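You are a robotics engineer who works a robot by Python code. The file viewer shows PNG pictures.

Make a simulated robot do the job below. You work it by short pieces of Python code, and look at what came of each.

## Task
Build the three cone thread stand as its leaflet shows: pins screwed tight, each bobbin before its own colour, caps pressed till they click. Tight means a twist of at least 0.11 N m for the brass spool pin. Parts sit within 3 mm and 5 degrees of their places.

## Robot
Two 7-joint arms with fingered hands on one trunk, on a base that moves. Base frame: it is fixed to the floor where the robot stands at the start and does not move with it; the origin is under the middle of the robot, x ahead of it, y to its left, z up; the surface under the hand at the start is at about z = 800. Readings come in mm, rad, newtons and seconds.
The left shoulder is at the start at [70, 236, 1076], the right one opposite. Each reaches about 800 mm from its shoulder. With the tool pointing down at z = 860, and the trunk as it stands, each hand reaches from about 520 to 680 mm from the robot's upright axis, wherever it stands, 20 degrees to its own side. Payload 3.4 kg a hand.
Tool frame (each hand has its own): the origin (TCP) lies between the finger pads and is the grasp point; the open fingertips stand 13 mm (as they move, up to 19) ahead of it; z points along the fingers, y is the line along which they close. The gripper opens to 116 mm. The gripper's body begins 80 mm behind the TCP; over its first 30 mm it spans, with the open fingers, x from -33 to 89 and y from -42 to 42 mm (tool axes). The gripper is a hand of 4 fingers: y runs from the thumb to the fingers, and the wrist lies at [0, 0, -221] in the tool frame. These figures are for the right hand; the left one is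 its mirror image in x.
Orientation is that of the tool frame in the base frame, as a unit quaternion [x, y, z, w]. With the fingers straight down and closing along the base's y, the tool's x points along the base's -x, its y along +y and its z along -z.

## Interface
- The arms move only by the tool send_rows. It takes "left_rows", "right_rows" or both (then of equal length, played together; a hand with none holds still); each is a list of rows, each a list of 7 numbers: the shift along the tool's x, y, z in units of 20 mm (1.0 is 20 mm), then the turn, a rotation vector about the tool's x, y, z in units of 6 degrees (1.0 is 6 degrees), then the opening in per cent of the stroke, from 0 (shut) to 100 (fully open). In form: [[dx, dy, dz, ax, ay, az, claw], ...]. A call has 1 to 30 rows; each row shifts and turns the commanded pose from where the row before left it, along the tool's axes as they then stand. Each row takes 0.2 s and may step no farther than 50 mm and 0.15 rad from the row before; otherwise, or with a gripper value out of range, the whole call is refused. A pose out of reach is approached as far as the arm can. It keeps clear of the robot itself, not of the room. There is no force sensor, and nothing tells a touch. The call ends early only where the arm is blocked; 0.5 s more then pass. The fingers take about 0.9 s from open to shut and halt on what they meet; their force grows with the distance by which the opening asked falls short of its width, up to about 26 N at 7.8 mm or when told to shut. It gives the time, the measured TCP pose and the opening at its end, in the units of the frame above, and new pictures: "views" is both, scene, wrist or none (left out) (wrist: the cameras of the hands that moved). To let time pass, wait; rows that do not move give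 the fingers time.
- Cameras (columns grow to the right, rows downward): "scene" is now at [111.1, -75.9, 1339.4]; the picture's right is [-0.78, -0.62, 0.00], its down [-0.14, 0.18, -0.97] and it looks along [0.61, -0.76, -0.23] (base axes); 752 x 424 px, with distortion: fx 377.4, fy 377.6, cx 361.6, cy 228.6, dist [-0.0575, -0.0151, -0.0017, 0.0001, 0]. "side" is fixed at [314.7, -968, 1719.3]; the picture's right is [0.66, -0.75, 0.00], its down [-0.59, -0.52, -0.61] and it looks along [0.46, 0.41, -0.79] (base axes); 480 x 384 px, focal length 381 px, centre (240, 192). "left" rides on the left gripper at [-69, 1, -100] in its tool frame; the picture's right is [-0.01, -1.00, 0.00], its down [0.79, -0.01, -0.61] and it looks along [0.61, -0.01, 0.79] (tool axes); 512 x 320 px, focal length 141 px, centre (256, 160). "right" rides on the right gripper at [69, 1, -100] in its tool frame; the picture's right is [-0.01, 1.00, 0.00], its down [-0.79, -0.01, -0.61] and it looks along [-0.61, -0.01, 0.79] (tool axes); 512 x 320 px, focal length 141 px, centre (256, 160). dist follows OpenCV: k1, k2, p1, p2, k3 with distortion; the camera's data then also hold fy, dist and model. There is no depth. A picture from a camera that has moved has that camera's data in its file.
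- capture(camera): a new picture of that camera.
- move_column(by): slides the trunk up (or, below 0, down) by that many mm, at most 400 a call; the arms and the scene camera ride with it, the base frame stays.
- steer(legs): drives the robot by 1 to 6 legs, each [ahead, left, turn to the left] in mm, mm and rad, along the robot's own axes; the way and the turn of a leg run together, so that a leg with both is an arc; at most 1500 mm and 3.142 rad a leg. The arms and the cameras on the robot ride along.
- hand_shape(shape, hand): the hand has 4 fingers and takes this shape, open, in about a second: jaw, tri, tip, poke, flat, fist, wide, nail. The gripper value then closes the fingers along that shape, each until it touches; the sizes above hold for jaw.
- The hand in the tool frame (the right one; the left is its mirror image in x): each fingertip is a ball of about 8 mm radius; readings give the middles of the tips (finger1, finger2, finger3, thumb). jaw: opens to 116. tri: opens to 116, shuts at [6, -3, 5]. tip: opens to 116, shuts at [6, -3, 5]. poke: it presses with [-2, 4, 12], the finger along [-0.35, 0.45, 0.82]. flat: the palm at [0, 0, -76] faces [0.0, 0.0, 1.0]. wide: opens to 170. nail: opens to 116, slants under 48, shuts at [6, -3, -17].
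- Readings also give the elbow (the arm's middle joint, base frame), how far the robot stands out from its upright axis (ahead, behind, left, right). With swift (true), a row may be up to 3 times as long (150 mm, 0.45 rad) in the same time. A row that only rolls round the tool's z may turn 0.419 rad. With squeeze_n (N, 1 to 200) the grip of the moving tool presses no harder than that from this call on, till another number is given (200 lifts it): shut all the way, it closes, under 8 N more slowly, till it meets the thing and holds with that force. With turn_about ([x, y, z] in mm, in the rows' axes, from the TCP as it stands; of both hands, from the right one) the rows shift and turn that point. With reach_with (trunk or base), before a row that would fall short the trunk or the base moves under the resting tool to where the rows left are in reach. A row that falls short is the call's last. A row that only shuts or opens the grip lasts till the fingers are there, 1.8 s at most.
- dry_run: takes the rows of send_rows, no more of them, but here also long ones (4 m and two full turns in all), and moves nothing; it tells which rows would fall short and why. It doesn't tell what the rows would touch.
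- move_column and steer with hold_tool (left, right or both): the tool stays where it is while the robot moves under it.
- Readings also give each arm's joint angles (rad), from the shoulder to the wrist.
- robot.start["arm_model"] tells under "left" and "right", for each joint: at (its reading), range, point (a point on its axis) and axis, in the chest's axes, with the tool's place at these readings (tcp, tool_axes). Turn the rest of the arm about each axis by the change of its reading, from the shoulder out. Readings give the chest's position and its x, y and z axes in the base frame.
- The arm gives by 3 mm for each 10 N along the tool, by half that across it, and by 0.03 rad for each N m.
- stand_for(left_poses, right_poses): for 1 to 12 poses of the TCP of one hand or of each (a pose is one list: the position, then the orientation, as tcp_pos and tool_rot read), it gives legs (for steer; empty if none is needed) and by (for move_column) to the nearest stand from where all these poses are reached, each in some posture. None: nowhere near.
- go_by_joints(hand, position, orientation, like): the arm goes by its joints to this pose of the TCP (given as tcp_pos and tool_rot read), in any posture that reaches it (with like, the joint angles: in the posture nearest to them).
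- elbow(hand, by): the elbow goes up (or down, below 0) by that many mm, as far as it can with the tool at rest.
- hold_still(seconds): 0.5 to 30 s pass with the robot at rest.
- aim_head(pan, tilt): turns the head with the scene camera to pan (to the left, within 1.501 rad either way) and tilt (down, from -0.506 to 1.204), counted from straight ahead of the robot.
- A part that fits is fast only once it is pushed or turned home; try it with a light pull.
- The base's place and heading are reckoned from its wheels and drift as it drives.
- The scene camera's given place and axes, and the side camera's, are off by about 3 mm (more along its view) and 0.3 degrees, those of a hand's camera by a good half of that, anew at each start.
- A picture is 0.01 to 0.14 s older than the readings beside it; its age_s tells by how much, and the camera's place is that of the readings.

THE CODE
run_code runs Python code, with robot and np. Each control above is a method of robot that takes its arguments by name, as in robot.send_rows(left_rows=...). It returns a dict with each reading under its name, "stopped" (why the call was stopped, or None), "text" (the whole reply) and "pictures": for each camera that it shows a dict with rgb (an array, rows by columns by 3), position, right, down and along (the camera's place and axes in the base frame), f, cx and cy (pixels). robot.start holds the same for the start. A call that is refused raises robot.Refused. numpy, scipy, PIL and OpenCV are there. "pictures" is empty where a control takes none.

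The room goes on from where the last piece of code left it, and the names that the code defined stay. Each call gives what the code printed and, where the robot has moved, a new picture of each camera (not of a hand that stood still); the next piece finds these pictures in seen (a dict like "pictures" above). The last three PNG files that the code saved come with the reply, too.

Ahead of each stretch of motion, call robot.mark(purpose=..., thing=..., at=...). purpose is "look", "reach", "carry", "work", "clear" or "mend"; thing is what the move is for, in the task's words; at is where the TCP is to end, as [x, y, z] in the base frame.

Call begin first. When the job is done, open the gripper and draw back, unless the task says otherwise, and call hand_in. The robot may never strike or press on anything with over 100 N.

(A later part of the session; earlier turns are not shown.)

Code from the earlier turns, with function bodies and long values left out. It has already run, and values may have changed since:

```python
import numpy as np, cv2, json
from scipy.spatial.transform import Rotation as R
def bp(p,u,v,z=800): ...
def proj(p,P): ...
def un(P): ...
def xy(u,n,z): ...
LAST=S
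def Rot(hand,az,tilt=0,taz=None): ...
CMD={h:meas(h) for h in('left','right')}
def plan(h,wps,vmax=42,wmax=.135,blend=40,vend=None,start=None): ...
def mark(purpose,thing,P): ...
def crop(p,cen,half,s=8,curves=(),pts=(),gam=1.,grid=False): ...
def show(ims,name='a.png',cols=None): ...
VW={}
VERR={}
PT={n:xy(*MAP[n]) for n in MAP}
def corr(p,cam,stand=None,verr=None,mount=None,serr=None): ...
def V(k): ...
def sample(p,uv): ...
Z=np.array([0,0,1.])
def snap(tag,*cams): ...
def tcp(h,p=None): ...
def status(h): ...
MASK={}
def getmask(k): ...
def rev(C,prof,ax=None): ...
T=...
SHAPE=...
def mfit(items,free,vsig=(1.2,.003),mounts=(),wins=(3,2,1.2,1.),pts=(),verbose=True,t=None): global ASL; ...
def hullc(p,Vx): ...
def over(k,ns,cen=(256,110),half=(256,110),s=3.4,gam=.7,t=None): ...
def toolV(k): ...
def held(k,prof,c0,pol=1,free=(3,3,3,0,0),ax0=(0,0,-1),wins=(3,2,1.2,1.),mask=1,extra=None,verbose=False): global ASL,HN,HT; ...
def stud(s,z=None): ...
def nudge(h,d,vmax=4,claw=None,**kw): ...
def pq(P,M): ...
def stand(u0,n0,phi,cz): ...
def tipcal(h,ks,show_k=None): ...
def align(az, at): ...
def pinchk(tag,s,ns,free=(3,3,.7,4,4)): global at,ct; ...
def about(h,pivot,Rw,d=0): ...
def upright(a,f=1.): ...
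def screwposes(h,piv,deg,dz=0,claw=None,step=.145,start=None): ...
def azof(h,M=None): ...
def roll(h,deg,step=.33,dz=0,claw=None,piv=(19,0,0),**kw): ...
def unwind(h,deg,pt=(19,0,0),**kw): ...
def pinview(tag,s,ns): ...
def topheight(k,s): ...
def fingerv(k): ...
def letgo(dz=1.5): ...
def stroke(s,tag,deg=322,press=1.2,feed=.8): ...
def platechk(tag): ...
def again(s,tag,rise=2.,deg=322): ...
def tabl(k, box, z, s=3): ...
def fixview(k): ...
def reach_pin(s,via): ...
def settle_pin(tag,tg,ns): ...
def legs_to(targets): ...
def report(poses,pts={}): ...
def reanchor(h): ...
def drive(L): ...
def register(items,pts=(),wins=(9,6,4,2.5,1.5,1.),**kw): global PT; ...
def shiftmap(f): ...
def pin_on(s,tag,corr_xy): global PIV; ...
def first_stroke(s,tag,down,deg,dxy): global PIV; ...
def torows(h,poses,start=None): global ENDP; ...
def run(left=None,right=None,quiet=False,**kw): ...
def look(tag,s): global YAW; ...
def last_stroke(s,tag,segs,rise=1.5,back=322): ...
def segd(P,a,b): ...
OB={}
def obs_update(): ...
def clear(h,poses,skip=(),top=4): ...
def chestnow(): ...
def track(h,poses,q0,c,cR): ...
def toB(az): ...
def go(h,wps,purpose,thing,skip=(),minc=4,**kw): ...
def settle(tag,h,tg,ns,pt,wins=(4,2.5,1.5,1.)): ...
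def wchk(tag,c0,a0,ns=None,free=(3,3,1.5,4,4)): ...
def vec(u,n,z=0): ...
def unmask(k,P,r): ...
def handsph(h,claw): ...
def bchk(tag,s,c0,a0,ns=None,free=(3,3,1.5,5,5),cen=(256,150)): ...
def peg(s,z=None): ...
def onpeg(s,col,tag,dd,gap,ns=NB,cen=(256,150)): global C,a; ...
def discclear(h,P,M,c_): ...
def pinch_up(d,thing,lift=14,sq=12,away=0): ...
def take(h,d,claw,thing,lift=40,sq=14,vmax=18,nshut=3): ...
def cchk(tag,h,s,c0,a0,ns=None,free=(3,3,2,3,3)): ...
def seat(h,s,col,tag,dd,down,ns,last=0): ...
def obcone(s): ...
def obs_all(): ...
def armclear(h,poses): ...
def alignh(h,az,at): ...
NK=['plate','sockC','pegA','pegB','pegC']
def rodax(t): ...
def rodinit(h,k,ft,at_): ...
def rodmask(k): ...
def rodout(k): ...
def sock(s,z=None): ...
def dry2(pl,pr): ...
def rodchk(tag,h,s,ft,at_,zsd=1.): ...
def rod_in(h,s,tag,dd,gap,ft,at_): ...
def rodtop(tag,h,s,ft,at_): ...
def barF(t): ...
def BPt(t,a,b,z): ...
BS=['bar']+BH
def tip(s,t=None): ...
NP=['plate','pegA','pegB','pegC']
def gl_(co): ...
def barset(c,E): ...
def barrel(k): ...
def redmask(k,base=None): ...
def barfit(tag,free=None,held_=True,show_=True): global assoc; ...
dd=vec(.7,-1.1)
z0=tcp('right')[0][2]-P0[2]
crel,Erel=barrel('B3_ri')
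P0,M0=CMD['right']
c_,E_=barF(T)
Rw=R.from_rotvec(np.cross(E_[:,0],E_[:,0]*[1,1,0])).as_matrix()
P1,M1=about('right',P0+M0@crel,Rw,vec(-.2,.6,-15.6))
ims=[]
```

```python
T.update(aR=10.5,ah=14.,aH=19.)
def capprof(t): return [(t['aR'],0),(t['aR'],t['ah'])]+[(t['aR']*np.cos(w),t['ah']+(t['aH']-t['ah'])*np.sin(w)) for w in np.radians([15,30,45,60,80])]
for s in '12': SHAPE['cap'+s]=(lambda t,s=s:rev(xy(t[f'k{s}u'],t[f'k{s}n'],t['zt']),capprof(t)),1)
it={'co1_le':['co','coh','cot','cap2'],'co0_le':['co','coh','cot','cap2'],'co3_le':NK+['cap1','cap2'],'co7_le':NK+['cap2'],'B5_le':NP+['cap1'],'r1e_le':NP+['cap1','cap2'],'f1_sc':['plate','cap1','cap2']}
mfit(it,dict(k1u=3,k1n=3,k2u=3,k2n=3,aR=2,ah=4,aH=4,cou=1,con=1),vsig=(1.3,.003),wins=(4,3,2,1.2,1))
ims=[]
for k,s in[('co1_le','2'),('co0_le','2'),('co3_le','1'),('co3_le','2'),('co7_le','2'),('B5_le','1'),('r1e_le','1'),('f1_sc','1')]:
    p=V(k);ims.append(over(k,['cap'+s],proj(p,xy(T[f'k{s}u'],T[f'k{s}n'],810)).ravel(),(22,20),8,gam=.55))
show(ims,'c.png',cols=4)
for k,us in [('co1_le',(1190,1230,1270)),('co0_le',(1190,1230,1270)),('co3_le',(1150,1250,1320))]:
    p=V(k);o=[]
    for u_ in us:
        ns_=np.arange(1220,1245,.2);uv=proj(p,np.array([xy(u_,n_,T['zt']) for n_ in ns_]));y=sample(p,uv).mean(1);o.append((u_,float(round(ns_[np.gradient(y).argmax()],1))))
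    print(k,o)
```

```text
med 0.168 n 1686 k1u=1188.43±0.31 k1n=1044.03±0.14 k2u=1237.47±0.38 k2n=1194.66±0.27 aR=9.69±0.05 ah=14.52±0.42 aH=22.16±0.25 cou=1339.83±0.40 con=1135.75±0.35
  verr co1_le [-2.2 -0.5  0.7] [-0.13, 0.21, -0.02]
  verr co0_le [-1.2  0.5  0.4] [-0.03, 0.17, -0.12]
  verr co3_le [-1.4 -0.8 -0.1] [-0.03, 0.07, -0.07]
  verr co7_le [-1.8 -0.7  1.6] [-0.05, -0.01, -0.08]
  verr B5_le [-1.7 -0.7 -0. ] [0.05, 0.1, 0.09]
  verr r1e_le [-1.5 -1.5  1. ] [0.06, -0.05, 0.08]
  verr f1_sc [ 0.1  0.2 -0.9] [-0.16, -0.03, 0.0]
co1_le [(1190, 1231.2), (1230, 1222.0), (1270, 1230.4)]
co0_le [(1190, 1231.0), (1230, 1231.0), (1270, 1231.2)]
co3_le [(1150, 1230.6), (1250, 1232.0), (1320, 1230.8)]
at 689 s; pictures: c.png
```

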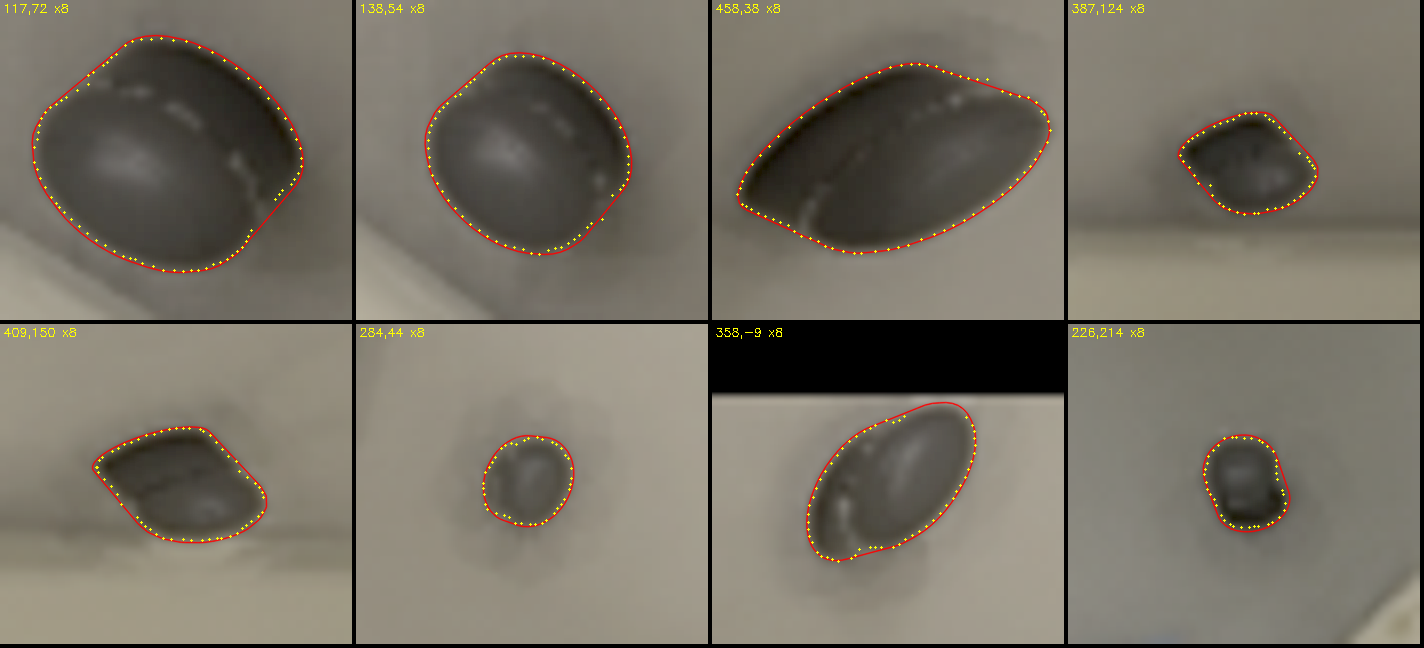

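```python
p=V('f0_le');print('patch corners',[un(bp(p,u_,v_,807)).round().tolist() for u_,v_ in[(308.5,47),(302,86),(321,60.5),(368.5,76)]])
OB['bar']=(BPt(T,-155,0,-3.5),BPt(T,155,0,-3.5),11.)
P0,M0=CMD['right'];mark('clear','red bar',xy(530,1100,1075))
run(right=[(P0+2.5*Z,M0,0),(P0+4*Z,M0,0),(P0+4*Z,M0,26),(P0+4*Z,M0,34)],quiet=True)
snap('B6','right','left','scene')
pr=plan('right',[(P0+vec(-4,-4,52),None,34),(xy(530,1100,1075),Rot('right',165),25)],blend=16,vmax=34);clear('right',pr);armclear('right',pr)
PINL=np.array([-18.3,.9,5.8]);M=Rot('left',185);tg=xy(T['k1u'],T['k1n'],T['zt']+9.3);G=tg-M@PINL+vec(1.5,1)
pl=plan('left',[(G+vec(-10,5,110),M,28),(G+34*Z,None,28)],blend=40,vmax=30);clear('left',pl);armclear('left',pl);t_=dry2(pl,pr).split('\n')[0];print(t_)
if 'short' not in t_:
    mark('reach','black cap',G);run(left=pl,right=pr)
    snap('k1a','left','right','scene');k='k1a_le';mfit({k:['cap1','cap2','plate']},dict(k1u=.7,k1n=.7,k2u=.7,k2n=.7),vsig=(1.5,.003),wins=(4,2.5,1.5,1));P,M=toolV(k)
    tg=xy(T['k1u'],T['k1n'],T['zt']+9.3);d=tg-(P+M@PINL);print(M.T@d)
    show([over(k,['cap1','cap2','plate'],(256,120),(256,120),2.4),over(k,['cap1'],(256,120),(30,30),9)],'c.png')
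```

```text
patch corners [[1137.0, 967.0, 807.0], [1128.0, 1045.0, 807.0], [1168.0, 996.0, 807.0], [1289.0, 1043.0, 807.0]]
 clear [('bar', (10.1, 0, [-19.0, 28.0, 5.0])), ('rodA', (29.4, 6, [19.0, 25.0, 5.0])), ('wall', (68.2, 4, [-19.0, 53.0, -48.0])), ('coneB', (118.2, 0, [19.0, 28.0, 5.0]))]
 arm [('leaf', (118, 0, 3)), ('bar', (171, 0, 14)), ('rodA', (173, 0, 12))] max ik err 0.0 end q [1.53, 0.66, -1.3, 1.56, 1.54, -1.81, -0.43] elbow [ 321.6  889.2 1225.4]
 clear [('bar', (73.7, 2, [-19.0, 52.0, -48.0])), ('wall', (75.3, 0, [42.0, 13.0, -135.0])), ('rodC', (80.3, 1, [-19.0, 42.0, -30.0])), ('endwall', (138.1, 10, [19.0, -52.0, -48.0]))]
 arm [('leaf', (110, 10, 3)), ('strut', (125, 0, 0)), ('bar', (147, 10, 15))] max ik err 0.0 end q [1.53, 1.2, -2.02, 1.29, -1.45, 1.1, 1.74] elbow [1186.   789.6 1206.3]
every row is in reach
left tcp [1192.2 1062.5  851.3] err [-0.2 -0.7  0.9] rot err [-0.13, -0.04, -0.01] w 32.8 elbow [1183.9  783.  1204.6] q [1.49, 1.22, -1.96, 1.3, -1.46, 1.12, 1.73] chest 1223.9
right tcp [ 530.5 1101.  1075.4] err [0.5 1.  0.4] rot err [0.1, -0.02, -0.04] w 29.2 elbow [ 318.9  888.3 1229.5] q [1.56, 0.66, -1.34, 1.56, 1.56, -1.8, -0.42] chest 1223.9
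med 0.14 n 157 k1u=1188.77±0.36 k1n=1044.12±0.37 k2u=1237.26±0.42 k2n=1194.76±0.58
  verr k1a_le [-2.1 -0.1  0.6] [-0.02, 0.06, 0.01]
[ 0.1 -1.4 35.5]
at 694 s; pictures: scene, right, left, side, c.png
```

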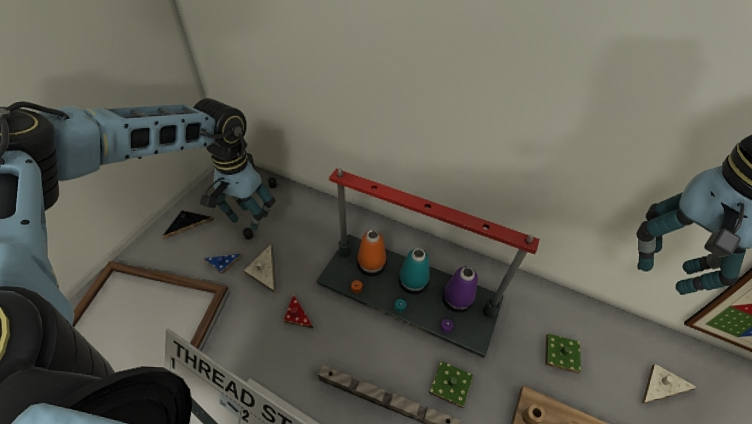

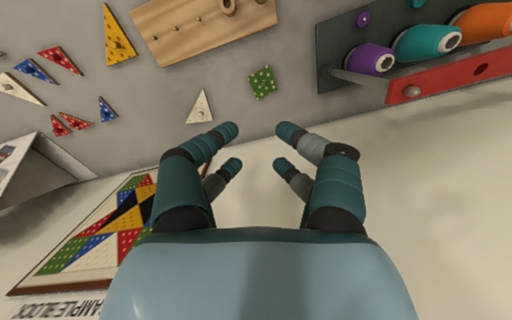

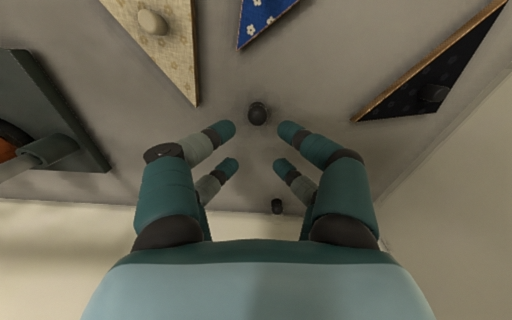

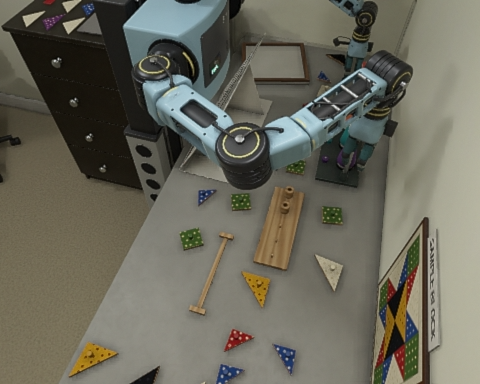

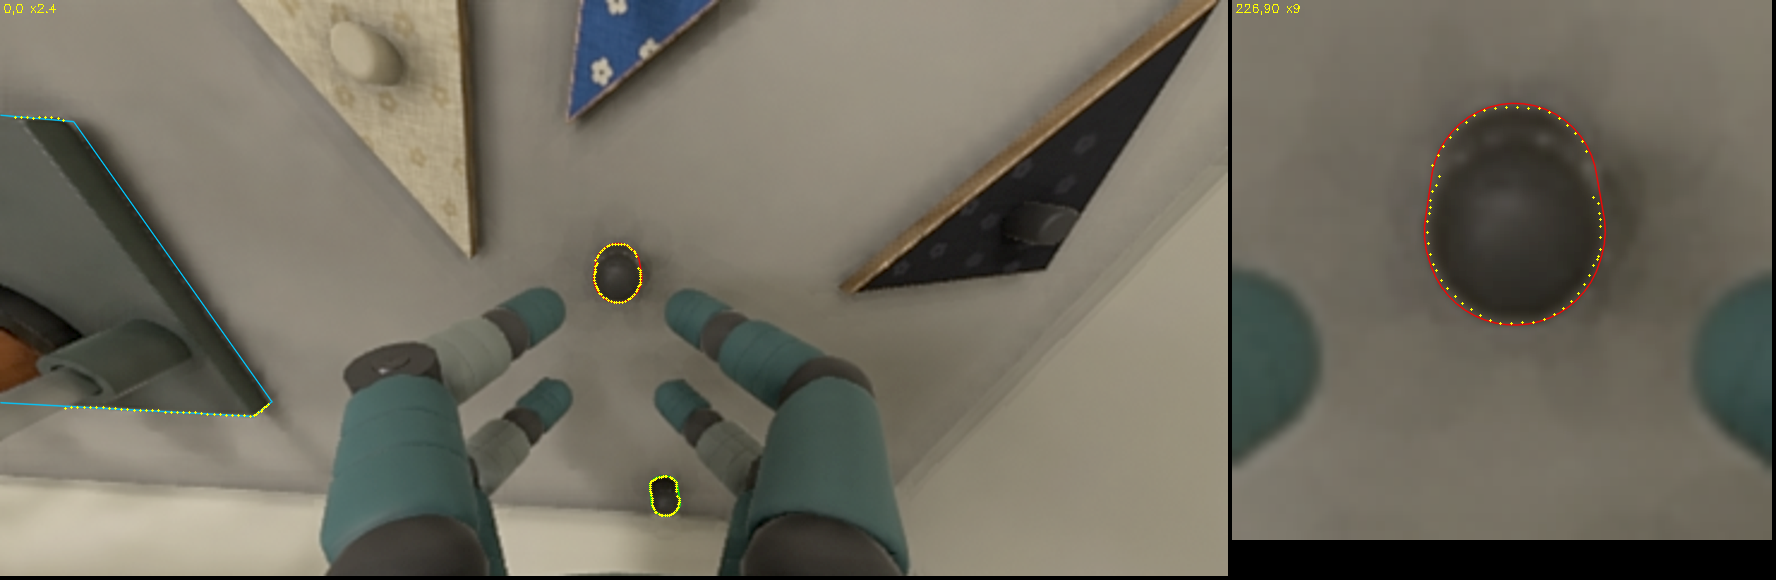

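```python
status('left'); status('right')
print(d, tg, PINL)
import inspect
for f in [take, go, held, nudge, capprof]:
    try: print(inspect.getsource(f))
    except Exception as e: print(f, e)
snap('k0','left')
show([crop(V['k0_le'],(256,160),160,3)],'c.png',1)
```

```text
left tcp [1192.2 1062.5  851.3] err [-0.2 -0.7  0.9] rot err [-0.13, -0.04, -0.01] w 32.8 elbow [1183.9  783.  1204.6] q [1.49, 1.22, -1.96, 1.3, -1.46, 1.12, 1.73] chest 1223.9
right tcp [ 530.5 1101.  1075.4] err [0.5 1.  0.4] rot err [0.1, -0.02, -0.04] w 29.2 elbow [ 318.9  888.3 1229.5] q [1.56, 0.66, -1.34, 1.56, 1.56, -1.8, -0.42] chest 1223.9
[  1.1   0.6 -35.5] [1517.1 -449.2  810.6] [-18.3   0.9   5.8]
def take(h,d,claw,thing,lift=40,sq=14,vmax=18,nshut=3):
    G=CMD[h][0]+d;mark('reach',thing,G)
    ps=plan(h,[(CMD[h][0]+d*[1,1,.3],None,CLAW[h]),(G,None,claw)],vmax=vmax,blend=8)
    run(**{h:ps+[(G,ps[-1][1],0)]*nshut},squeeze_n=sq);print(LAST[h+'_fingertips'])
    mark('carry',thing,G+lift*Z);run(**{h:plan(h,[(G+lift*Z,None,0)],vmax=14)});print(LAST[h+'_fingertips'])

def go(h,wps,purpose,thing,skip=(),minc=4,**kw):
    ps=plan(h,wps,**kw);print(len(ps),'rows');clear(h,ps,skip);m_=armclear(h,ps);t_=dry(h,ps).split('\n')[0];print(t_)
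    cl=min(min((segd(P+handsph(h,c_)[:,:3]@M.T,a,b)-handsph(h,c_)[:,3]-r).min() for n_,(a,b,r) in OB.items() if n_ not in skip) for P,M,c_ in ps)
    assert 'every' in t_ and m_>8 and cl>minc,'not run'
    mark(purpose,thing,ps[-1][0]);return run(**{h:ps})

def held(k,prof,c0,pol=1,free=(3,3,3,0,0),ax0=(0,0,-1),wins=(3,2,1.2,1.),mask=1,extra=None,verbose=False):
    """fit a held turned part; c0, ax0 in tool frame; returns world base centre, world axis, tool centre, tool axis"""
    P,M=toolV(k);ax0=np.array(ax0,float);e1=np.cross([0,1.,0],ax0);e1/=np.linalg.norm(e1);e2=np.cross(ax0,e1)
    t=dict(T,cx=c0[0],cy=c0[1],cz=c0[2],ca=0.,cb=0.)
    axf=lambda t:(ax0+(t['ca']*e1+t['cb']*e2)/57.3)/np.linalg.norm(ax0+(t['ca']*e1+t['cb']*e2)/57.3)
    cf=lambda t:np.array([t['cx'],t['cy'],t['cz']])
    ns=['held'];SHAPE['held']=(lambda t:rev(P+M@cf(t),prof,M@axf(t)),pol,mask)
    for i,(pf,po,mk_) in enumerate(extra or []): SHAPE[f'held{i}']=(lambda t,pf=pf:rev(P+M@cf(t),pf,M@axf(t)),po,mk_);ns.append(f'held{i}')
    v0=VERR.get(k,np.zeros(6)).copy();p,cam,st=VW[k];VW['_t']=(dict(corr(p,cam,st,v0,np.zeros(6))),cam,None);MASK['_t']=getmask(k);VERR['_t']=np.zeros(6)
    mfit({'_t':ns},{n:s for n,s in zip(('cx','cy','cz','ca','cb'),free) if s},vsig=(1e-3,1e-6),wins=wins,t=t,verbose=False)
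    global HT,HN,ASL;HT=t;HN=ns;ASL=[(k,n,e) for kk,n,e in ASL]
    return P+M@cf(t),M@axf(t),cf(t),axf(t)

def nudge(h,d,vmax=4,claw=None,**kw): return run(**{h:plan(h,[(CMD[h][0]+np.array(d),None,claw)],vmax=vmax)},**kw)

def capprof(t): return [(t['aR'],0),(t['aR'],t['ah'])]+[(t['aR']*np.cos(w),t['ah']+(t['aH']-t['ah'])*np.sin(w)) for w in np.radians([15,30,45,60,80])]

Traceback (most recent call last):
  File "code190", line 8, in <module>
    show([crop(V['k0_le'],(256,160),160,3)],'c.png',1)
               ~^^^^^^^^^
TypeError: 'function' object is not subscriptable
at 694 s; pictures: none, as the robot has not moved
```

```python
show([crop(V('k0_le'),(256,160),160,3)],'c.png',1)
```

```text
at 694 s; pictures: c.png
```

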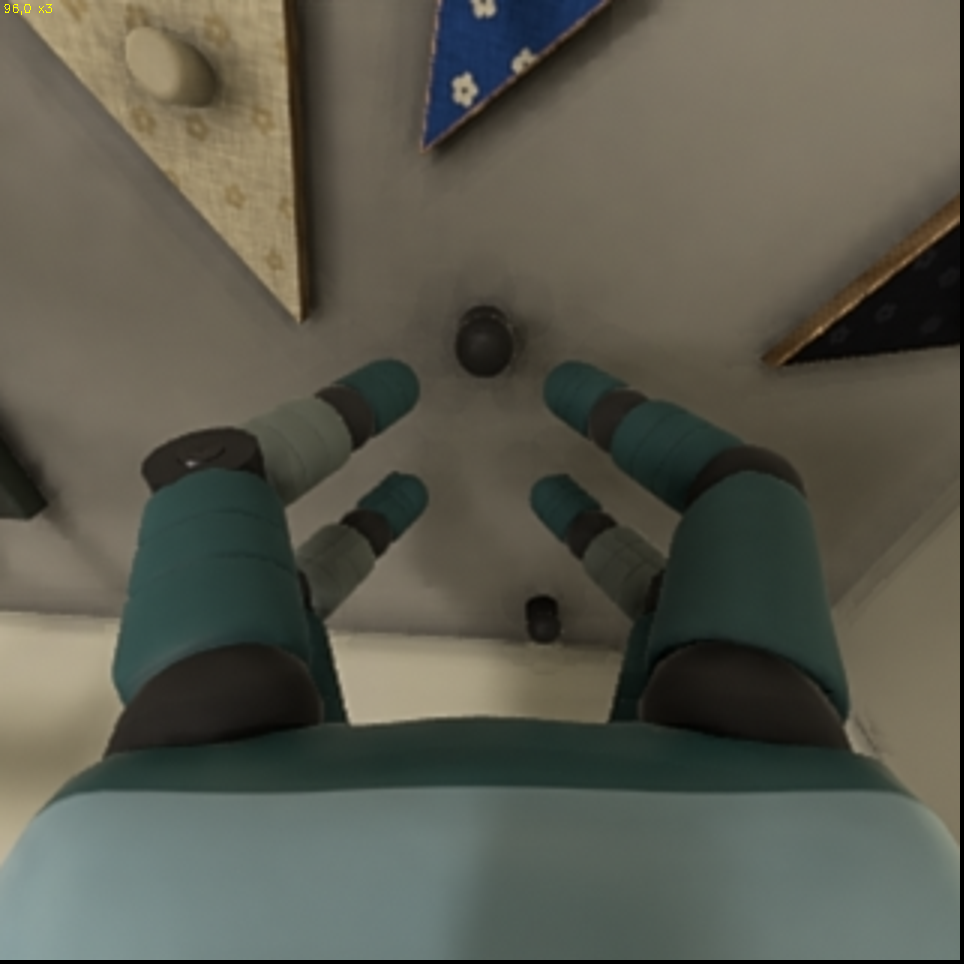

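```python
take('left',d,26,'black cap',lift=45,sq=16,nshut=3)
snap('k1','left')
show([crop(V('k1_le'),(256,130),(70,60),7,gam=.6)],'c.png',1)
```

```text
left tcp [1193.4 1062.   815.6] err [-0.3 -1.2  0.7] rot err [-0.08, -0.16, -0.07] w 10.6 elbow [1176.5  798.2 1187.6] q [1.4, 1.16, -1.96, 1.22, -1.43, 1.03, 1.7] chest 1223.9
[[-19.7, 17.8, 4.1], [19.4, 6.1, 5.2], [19.4, -8.2, 4.7], [-19.6, -17.2, 5.4]]
left tcp [1192.9 1062.8  859.7] err [-0.7 -0.3 -0.1] rot err [-0.08, -0.13, -0.02] w 10.7 elbow [1187.1  778.6 1204.1] q [1.49, 1.23, -1.93, 1.31, -1.48, 1.15, 1.73] chest 1223.9
[[-19.3, 15.4, 4.5], [19.4, 4.2, 3.3], [19.4, -5.9, 3.5], [-18.7, -13.6, 2.5]]
at 699 s; pictures: scene, left, side, c.png
```

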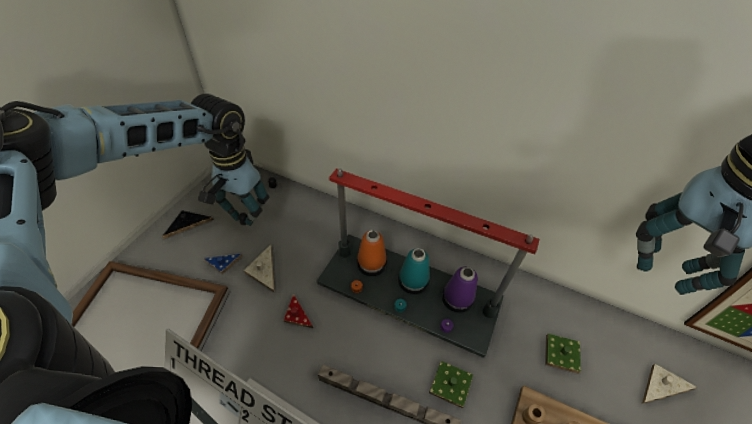

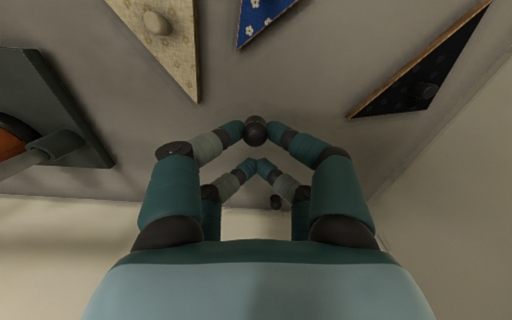

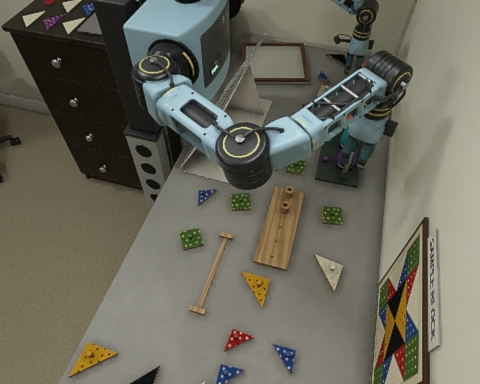

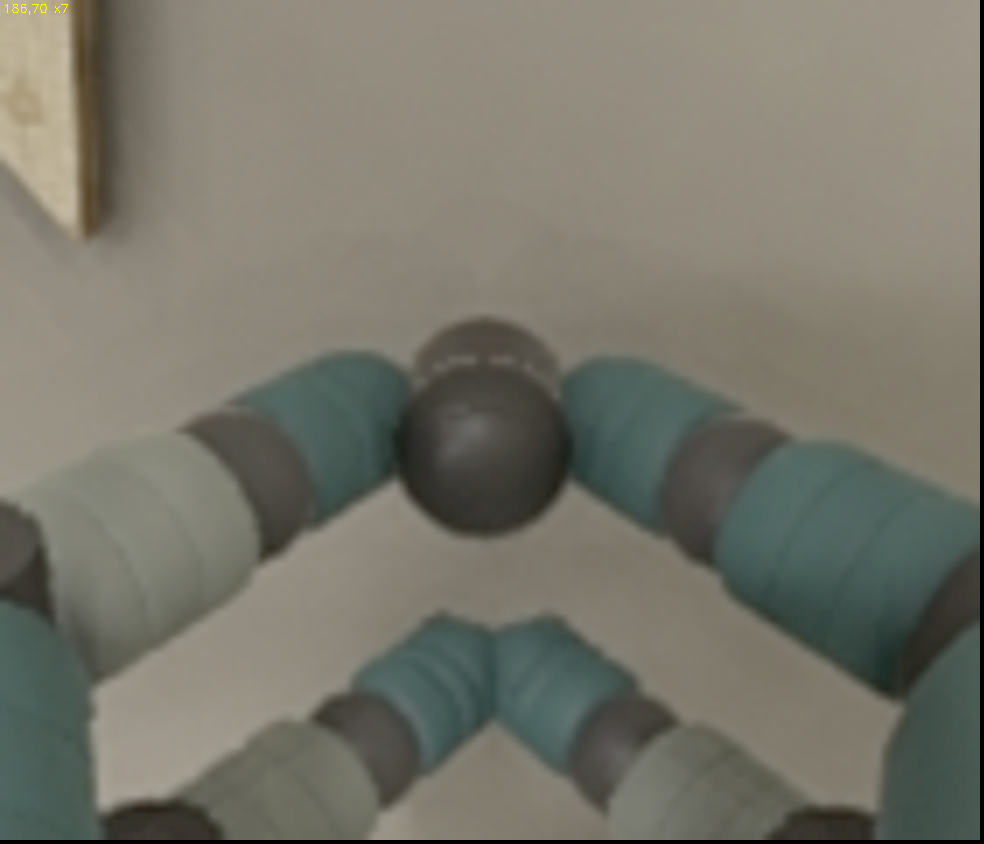

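```python
print({k:round(T[k],2) for k in ('aR','ah','aH')})
k='k1_le'
P,M=toolV(k)
unmask(k,P+M@np.array([-19,.9,3.]),14)
b,a,c,at=held(k,capprof(T),(-18.5,.9,13),pol=1,free=(3,3,1,5,5))
print(un(b),un(a),c,at)
show([over(k,['held'],(256,128),(30,24),14,gam=.45,t=HT),crop(V(k),(256,128),(30,24),14,gam=.45)],'c.png',2)
```

```text
{'aR': np.float64(9.69), 'ah': np.float64(14.52), 'aH': np.float64(22.16)}
[1189.8 1045.1  847.1] [-0.  0.  1.] [-17.9   1.5  12.7] [ 0.  0. -1.]
at 699 s; pictures: c.png
```

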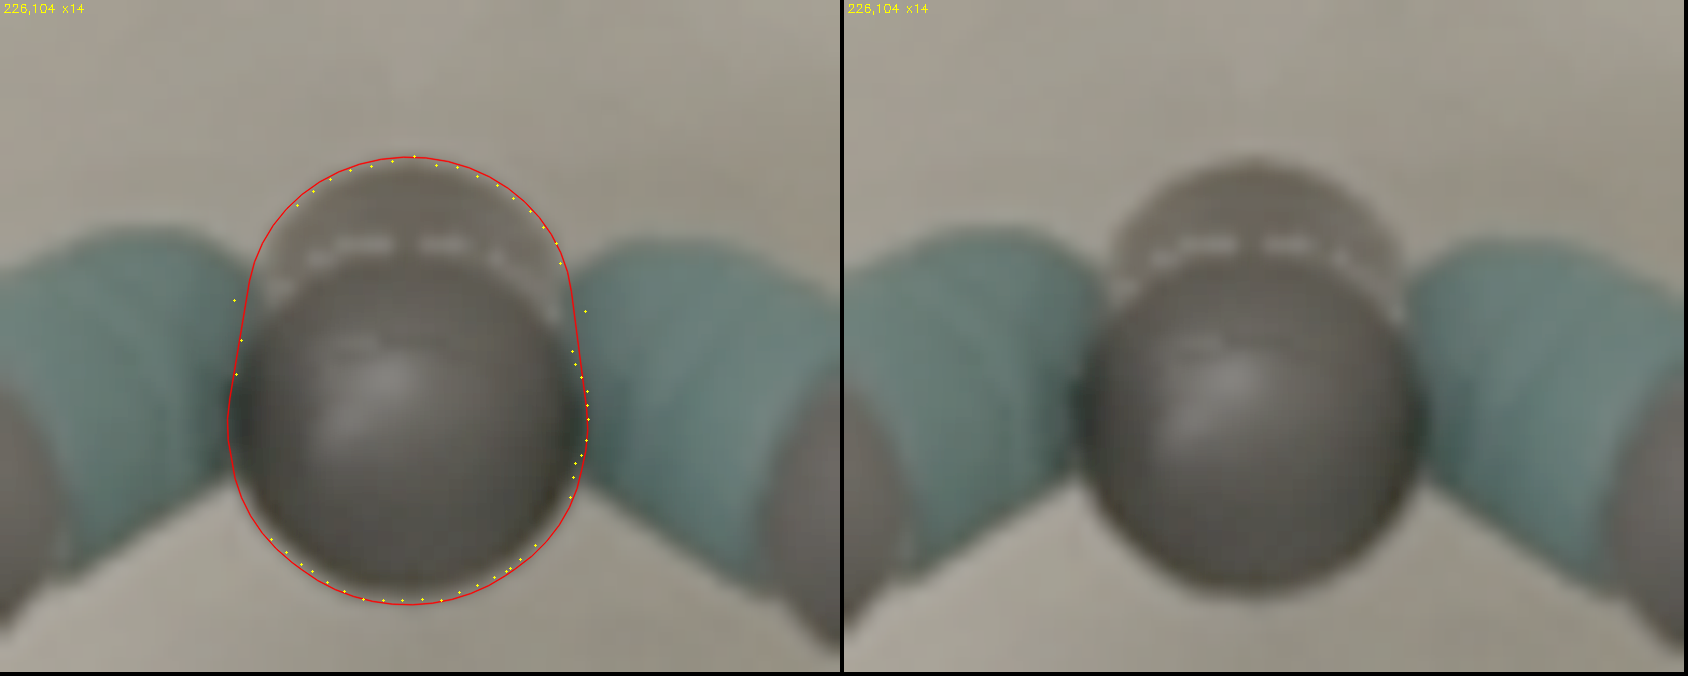

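```python
CAPT=np.array([-17.9,1.5,13.0])
M1=Rot('left',180)
print(un(tip('C')),un(tip('A')))
tC=tip('C')+vec(-1.0,-.6,0)
G=tC+38*Z-M1@CAPT
print(un(G))
P0=CMD['left'][0]
mid=xy(1120,1085,un(G)[2]+5)
r=go('left',[(mid,M1,0),(G,M1,0)],'carry','black cap',skip=['bar','rodC'],vmax=36,blend=70)
print(LAST['left_fingertips'])
snap('k2','left','scene')
show([crop(V('k2_le'),(256,110),(90,70),6,gam=.6),crop(V('k2_sc'),tC+20*Z,(50,60),7,gam=.6)],'c.png',2)
```

```text
[ 982.  1094.1 1031. ] [ 686.8 1101.1 1031. ]
[ 982.5 1111.4 1082. ]
13 rows
 clear [('wall', (67.6, 12, [42.0, -13.0, -117.0])), ('endwall', (146.6, 0, [19.0, -47.0, -48.0])), ('sockC', (159.5, 0, [19.0, 47.0, -48.0])), ('coneC', (169.9, 12, [-19.0, 8.0, 5.0]))]
 arm [('leaf', (110, 0, 3)), ('strut', (124, 12, 0)), ('bar', (150, 0, 15))] max ik err 0.0 end q [1.86, 0.9, -1.73, 1.52, -1.4, 1.65, 2.2] elbow [1136.   849.8 1273.2]
every row is in reach
left tcp [ 982.1 1110.3 1082.5] err [-0.3 -1.1  0.5] rot err [-0.04, 0.11, -0.26] w 10.6 elbow [1131.8  845.8 1286.2] q [1.94, 0.91, -1.81, 1.55, -1.35, 1.62, 2.2] chest 1223.4
[[-19.3, 15.4, 4.5], [19.4, 4.2, 3.3], [19.4, -5.9, 3.5], [-18.7, -13.6, 2.5]]
at 702 s; pictures: scene, left, side, c.png
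```

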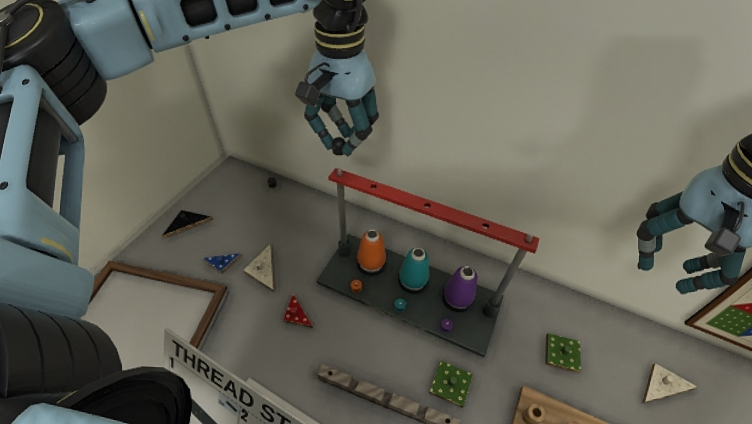

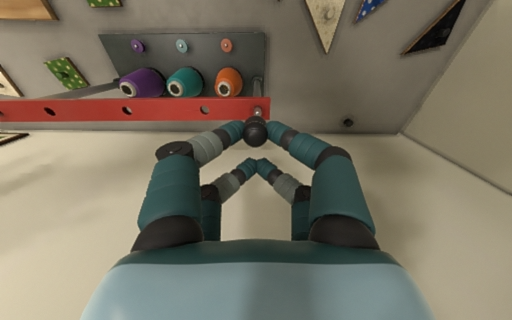

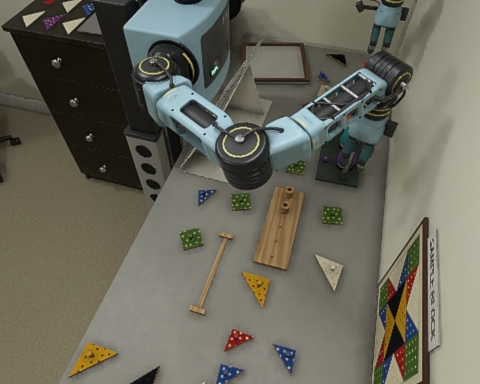

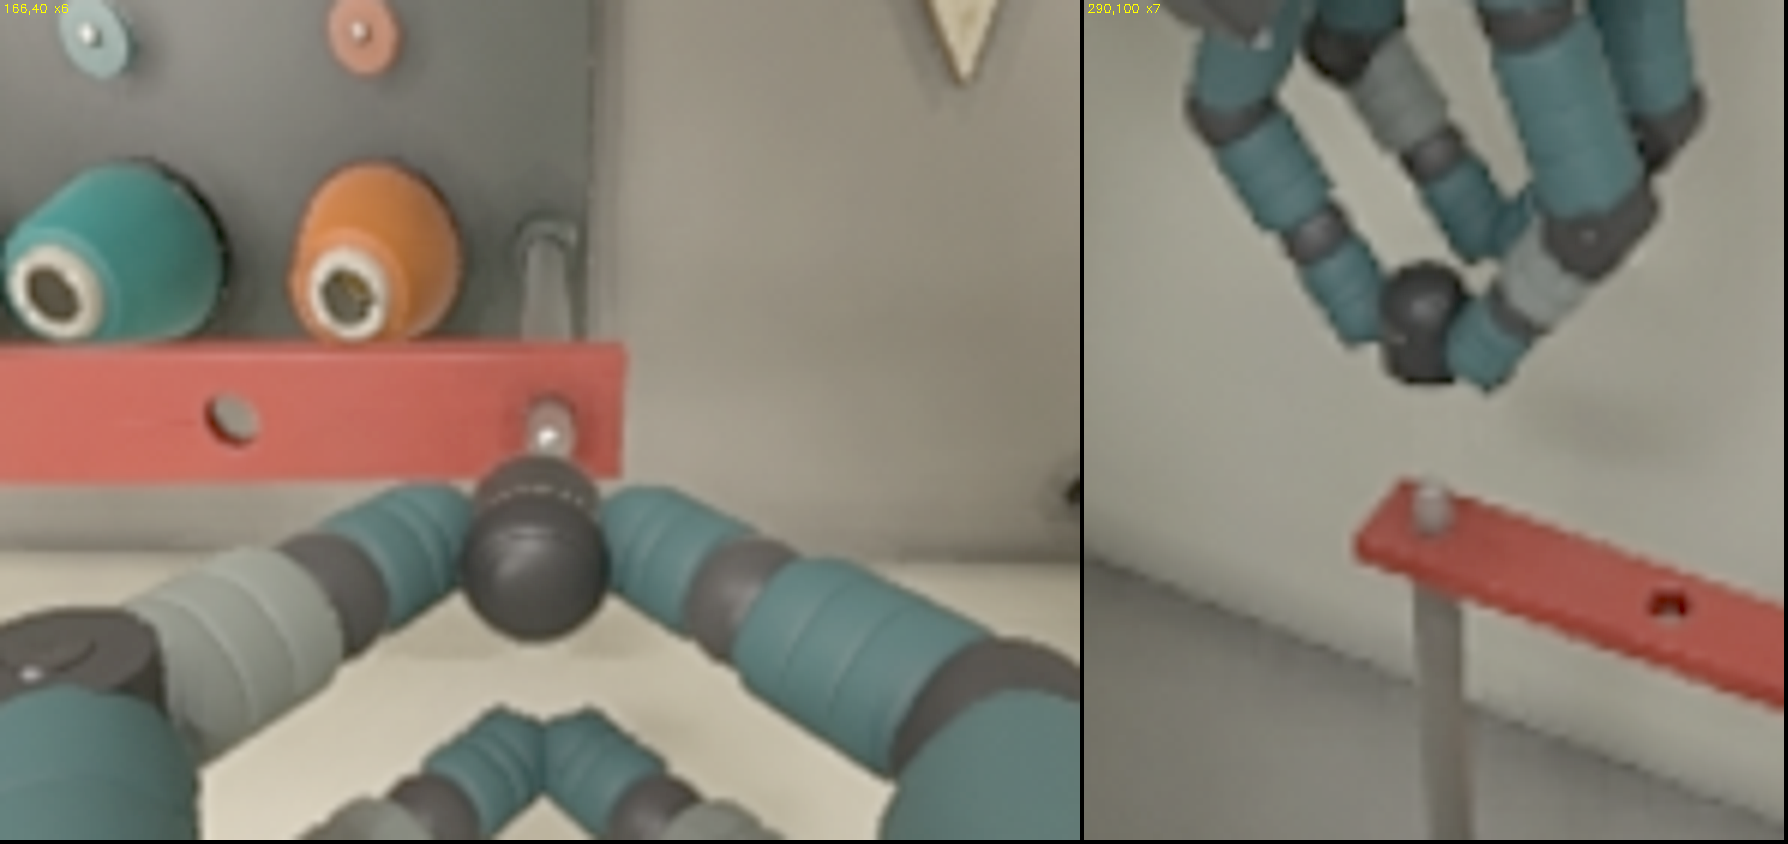

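```python
kl,ks='k2_le','k2_sc'
# cap = collar + ball
T.update(cr=9.0,chh=8.0,br=9.6,bz=13.0)
collar=lambda t:[(t['cr'],0),(t['cr'],t['chh'])]
ball=lambda t:[(t['br']*np.cos(w),t['bz']+t['br']*np.sin(w)) for w in np.radians(np.arange(-80,89,8))]
def capC(t): return xy(t['cu'],t['cn'],t['cz_'])
def capA(t): a=vec(t['cau']/57.3,t['can']/57.3,1);return a/np.linalg.norm(a)
SHAPE['cpc']=(lambda t:rev(capC(t),collar(t),capA(t)),None)
SHAPE['cpb']=(lambda t:rev(capC(t),ball(t),capA(t)),1)
def rawfit(k):
    VERR[k]=np.zeros(6)
P,M=toolV(kl);print(un(P))
# tenon in raw left view
p=V(kl)
show([crop(p,(256,118),(24,28),16,gam=.55,curves=[hullc(p,SHAPE['QtC'][0](T)),hullc(p,SHAPE['bar'][0](T))]),crop(V(ks),tip('C')+20*Z,(20,28),16,gam=.55,curves=[hullc(V(ks),SHAPE['QtC'][0](T)),hullc(V(ks),SHAPE['bar'][0](T))])],'c.png',2)
```

```text
[ 982.1 1110.3 1082.5]
at 702 s; pictures: c.png
```

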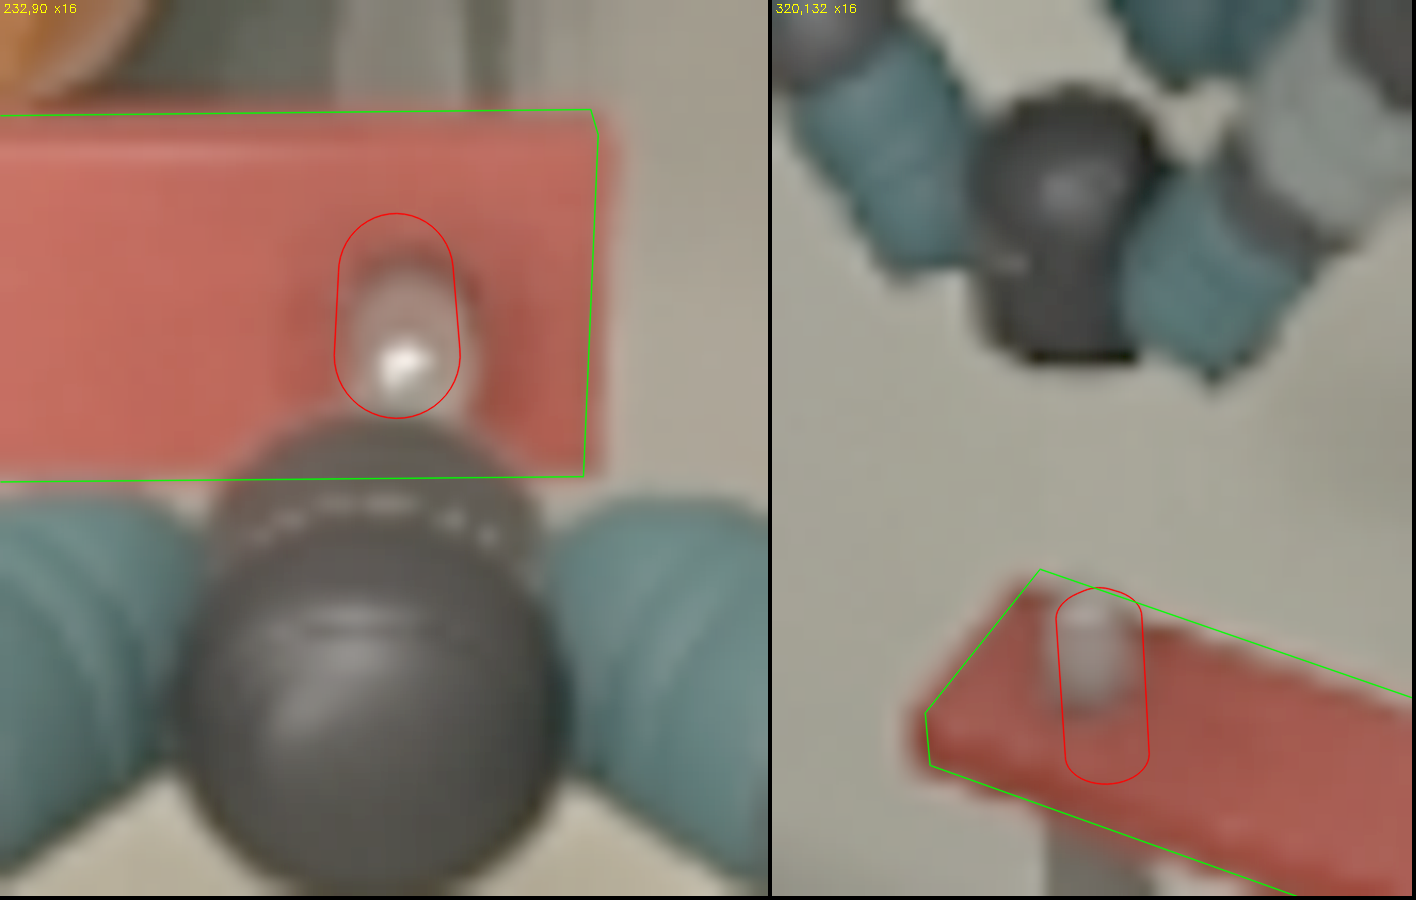

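```python
P,M=toolV(kl);c0=un(P+M@CAPT);T.update(cu=c0[0],cn=c0[1],cz_=c0[2],cau=0.,can=0.)
def capmask(k):
    # mask all that is finger coloured
    rgb=np.asarray(VW[k][0]['rgb'],float);r_,g_,b_=rgb[...,0],rgb[...,1],rgb[...,2]
    m=((g_-r_>10)&(b_-r_>6)).astype(np.uint8);return cv2.dilate(m,np.ones((3,3),np.uint8))
ms=capmask(ks);MASK[ks]=ms
ml=getmask(kl).copy();cv2.circle(ml,(256,128),17,0,-1);ml=np.maximum(ml,capmask(kl));MASK[kl]=ml
# views located by the bar
mfit({kl:BS+NP,ks:BS+['plate']},dict(Bu=.7,Bn=.7,Byaw=.2),vsig=(1.5,.002),wins=(3,2,1.2,1,1))
def fitfix(items,free,wins=(2,1.2,1,1)):
    it={}
    for k,ns in items.items():
        p,cam,st=VW[k];VW['_'+k]=(dict(corr(p,cam,st,VERR.get(k,np.zeros(6)).copy(),np.zeros(6))),cam,None);MASK['_'+k]=getmask(k);VERR['_'+k]=np.zeros(6);it['_'+k]=ns
    mfit(it,free,vsig=(1e-3,1e-6),wins=wins)
    global ASL;ASL=[(kk[1:],n,e) for kk,n,e in ASL]
fitfix({kl:['cpc','cpb'],ks:['cpc','cpb']},dict(cu=2,cn=2,cz_=2,cau=3,can=3,cr=.6,br=.5,bz=1.))
print('cap',un(capC(T)),'hole',un(BPt(T,T['Bs'],0,0)),'raw cap',c0)
show([over(kl,['cpc','cpb','bar','bh5','bh1'],(256,122),(24,28),16,gam=.55),over(ks,['cpc','cpb','bar','bh5','bh1'],tip('C')+25*Z,(20,28),16,gam=.55)],'c.png',2)
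```

```text
med 0.196 n 821 Bu=834.44±0.24 Bn=1098.30±0.24 Byaw=-1.43±0.05
  verr k2_le [-0.6  0.2 -0.3] [-0.16, 0.08, -0.06]
  verr k2_sc [-1.4  1.3 -0.3] [-0.02, -0.06, -0.01]
med 0.135 n 98 cu=979.75±0.21 cn=1092.80±0.35 cz_=1070.71±0.38 cau=-0.31±1.03 can=0.50±1.55 cr=9.57±0.21 br=9.59±0.09 bz=13.58±0.48
  verr _k2_le [0. 0. 0.] [-0.0, -0.0, 0.0]
  verr _k2_sc [ 0. -0. -0.] [0.0, 0.0, 0.0]
cap [ 979.8 1092.8 1070.7] hole [ 982.1 1094.6 1021.2] raw cap [ 980.5 1092.4 1069.5]
at 702 s; pictures: c.png
```

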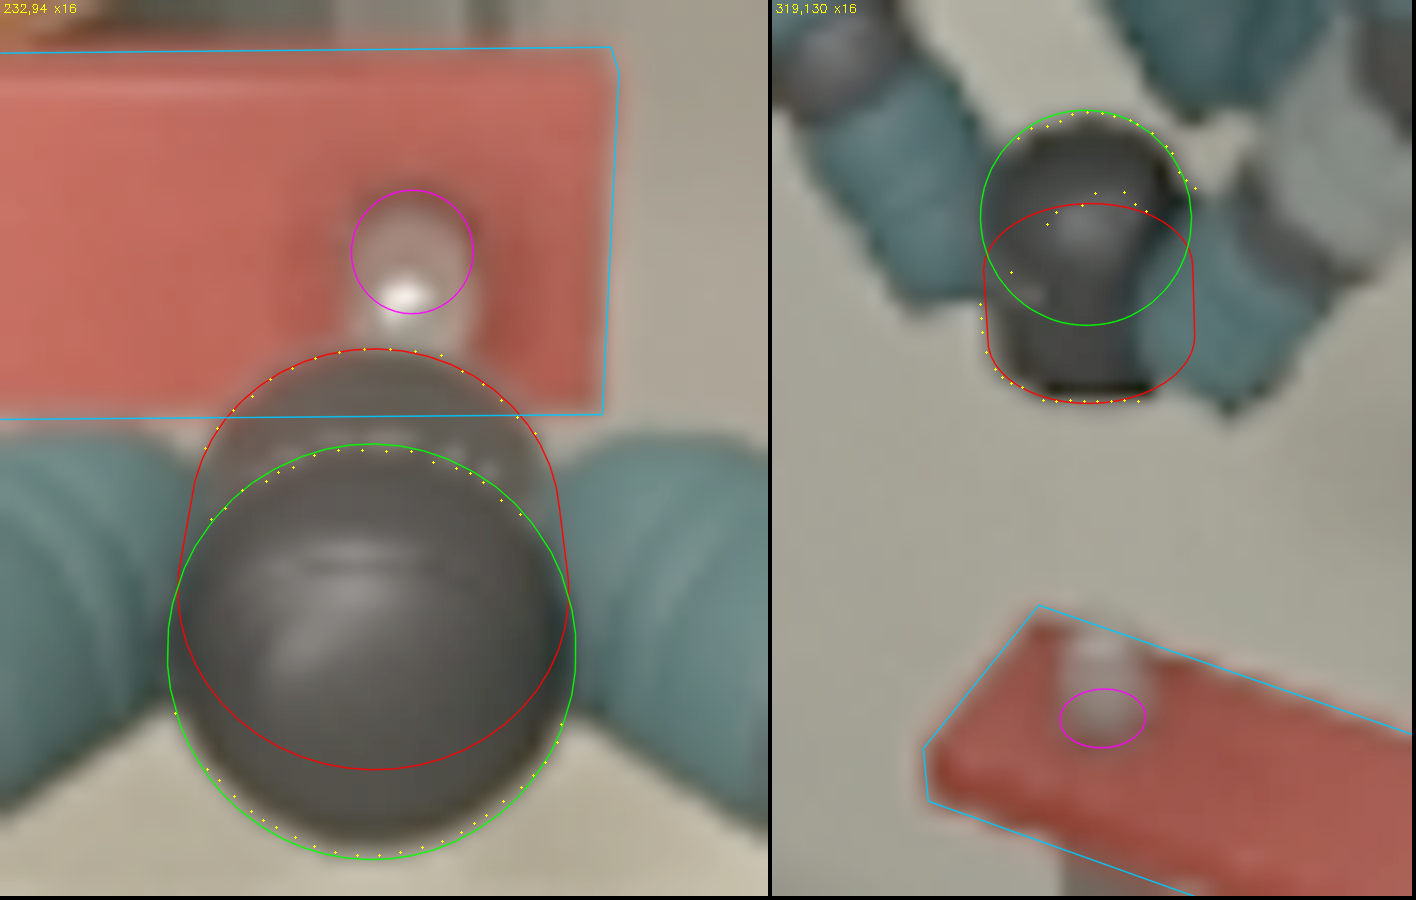

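```python
Pm0,Mm0=toolV(kl); cap0=capC(T).copy(); CAPT=Mm0.T@(cap0-Pm0-VERR[kl][:3]); print(CAPT)
G=CMD['left'][0]+vec(2.3,1.8,-36.5)
mark('carry','black cap',G)
run(left=plan('left',[(CMD['left'][0]+vec(2.3,1.8,-22),None,0),(G,None,0)],vmax=13,blend=8),squeeze_n=24)
print(LAST['left_fingertips'])
def capcheck(tag,s='C',free=dict(cu=2,cn=2,cz_=2,cau=3,can=3),right=False,show_=True):
    kl,ks,kr=tag+'_le',tag+'_sc',tag+'_ri';snap(tag,'left','scene',*(['right'] if right else []))
    sg=1 if s=='C' else -1
    P,M=toolV(kl);c0=un(P+M@CAPT);T.update(cu=c0[0],cn=c0[1],cz_=c0[2]);hole=BPt(T,sg*T['Bs'],0,0)
    items={kl:BS+NP,ks:BS+['plate']}
    if right: items[kr]=BS+NP
    for k in items:
        m=getmask(k).copy() if k!=ks else np.zeros((424,752),np.uint8);p=V(k)
        m=np.maximum(m,capmask(k));c_=proj(p,capC(T)+11*Z).ravel();dist=np.linalg.norm(capC(T)-p['position'])
        cv2.circle(m,(int(c_[0]),int(c_[1])),int(19*p['f']/dist+1),1,-1);MASK[k]=m
    mfit(items,dict(Bu=.5,Bn=.5,Byaw=.15),vsig=(1.5,.002),wins=(3,2,1.2,1,1))
    for k in items:
        p=V(k);m=capmask(k)
        MASK[k]=m
    fitfix({k:['cpc','cpb'] for k in items},free)
    hole=BPt(T,sg*T['Bs'],0,0);print('raw',c0,'cap',un(capC(T)),'hole-cap',un(hole-capC(T)))
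    if show_: show([over(kl,['cpc','cpb','bar'],proj(V(kl),capC(T)+5*Z).ravel(),(26,26),16,gam=.55),over(ks,['cpc','cpb','bar'],capC(T)+3*Z,(22,22),19,gam=.55)]+([over(kr,['cpc','cpb','bar'],capC(T)+3*Z,(30,30),14,gam=.55)] if right else []),'c.png',2)
    return hole-capC(T)
dd=capcheck('k3')
```

```text
[-18.2   0.8  11.3]
left tcp [ 983.1 1113.6 1048. ] err [-1.5  0.4  2.4] rot err [-0.21, 0.22, -0.24] w 10.6 elbow [1139.1  845.6 1269.1] q [1.87, 0.92, -1.83, 1.56, -1.39, 1.54, 2.19] chest 1223.4
[[-18.8, 13.6, 2.8], [19.4, 4.2, 3.3], [19.4, -5.9, 3.5], [-18.7, -13.6, 2.5]]
med 0.2 n 823 Bu=834.27±0.23 Bn=1098.31±0.23 Byaw=-1.43±0.06
  verr k3_le [ 0.2 -0.7 -1.6] [-0.12, 0.11, -0.11]
  verr k3_sc [-1.3  1.3 -0.2] [-0.02, -0.06, -0.0]
med 0.145 n 101 cu=981.86±0.29 cn=1095.12±0.25 cz_=1035.41±0.29 cau=-0.46±1.30 can=0.14±0.95
  verr _k3_le [ 0. -0.  0.] [0.0, -0.0, 0.0]
  verr _k3_sc [-0.  0. -0.] [-0.0, 0.0, -0.0]
raw [ 982.2 1095.5 1036.7] cap [ 981.9 1095.1 1035.4] hole-cap [  0.   -0.5 -14.2]
at 703 s; pictures: scene, left, side, c.png
```

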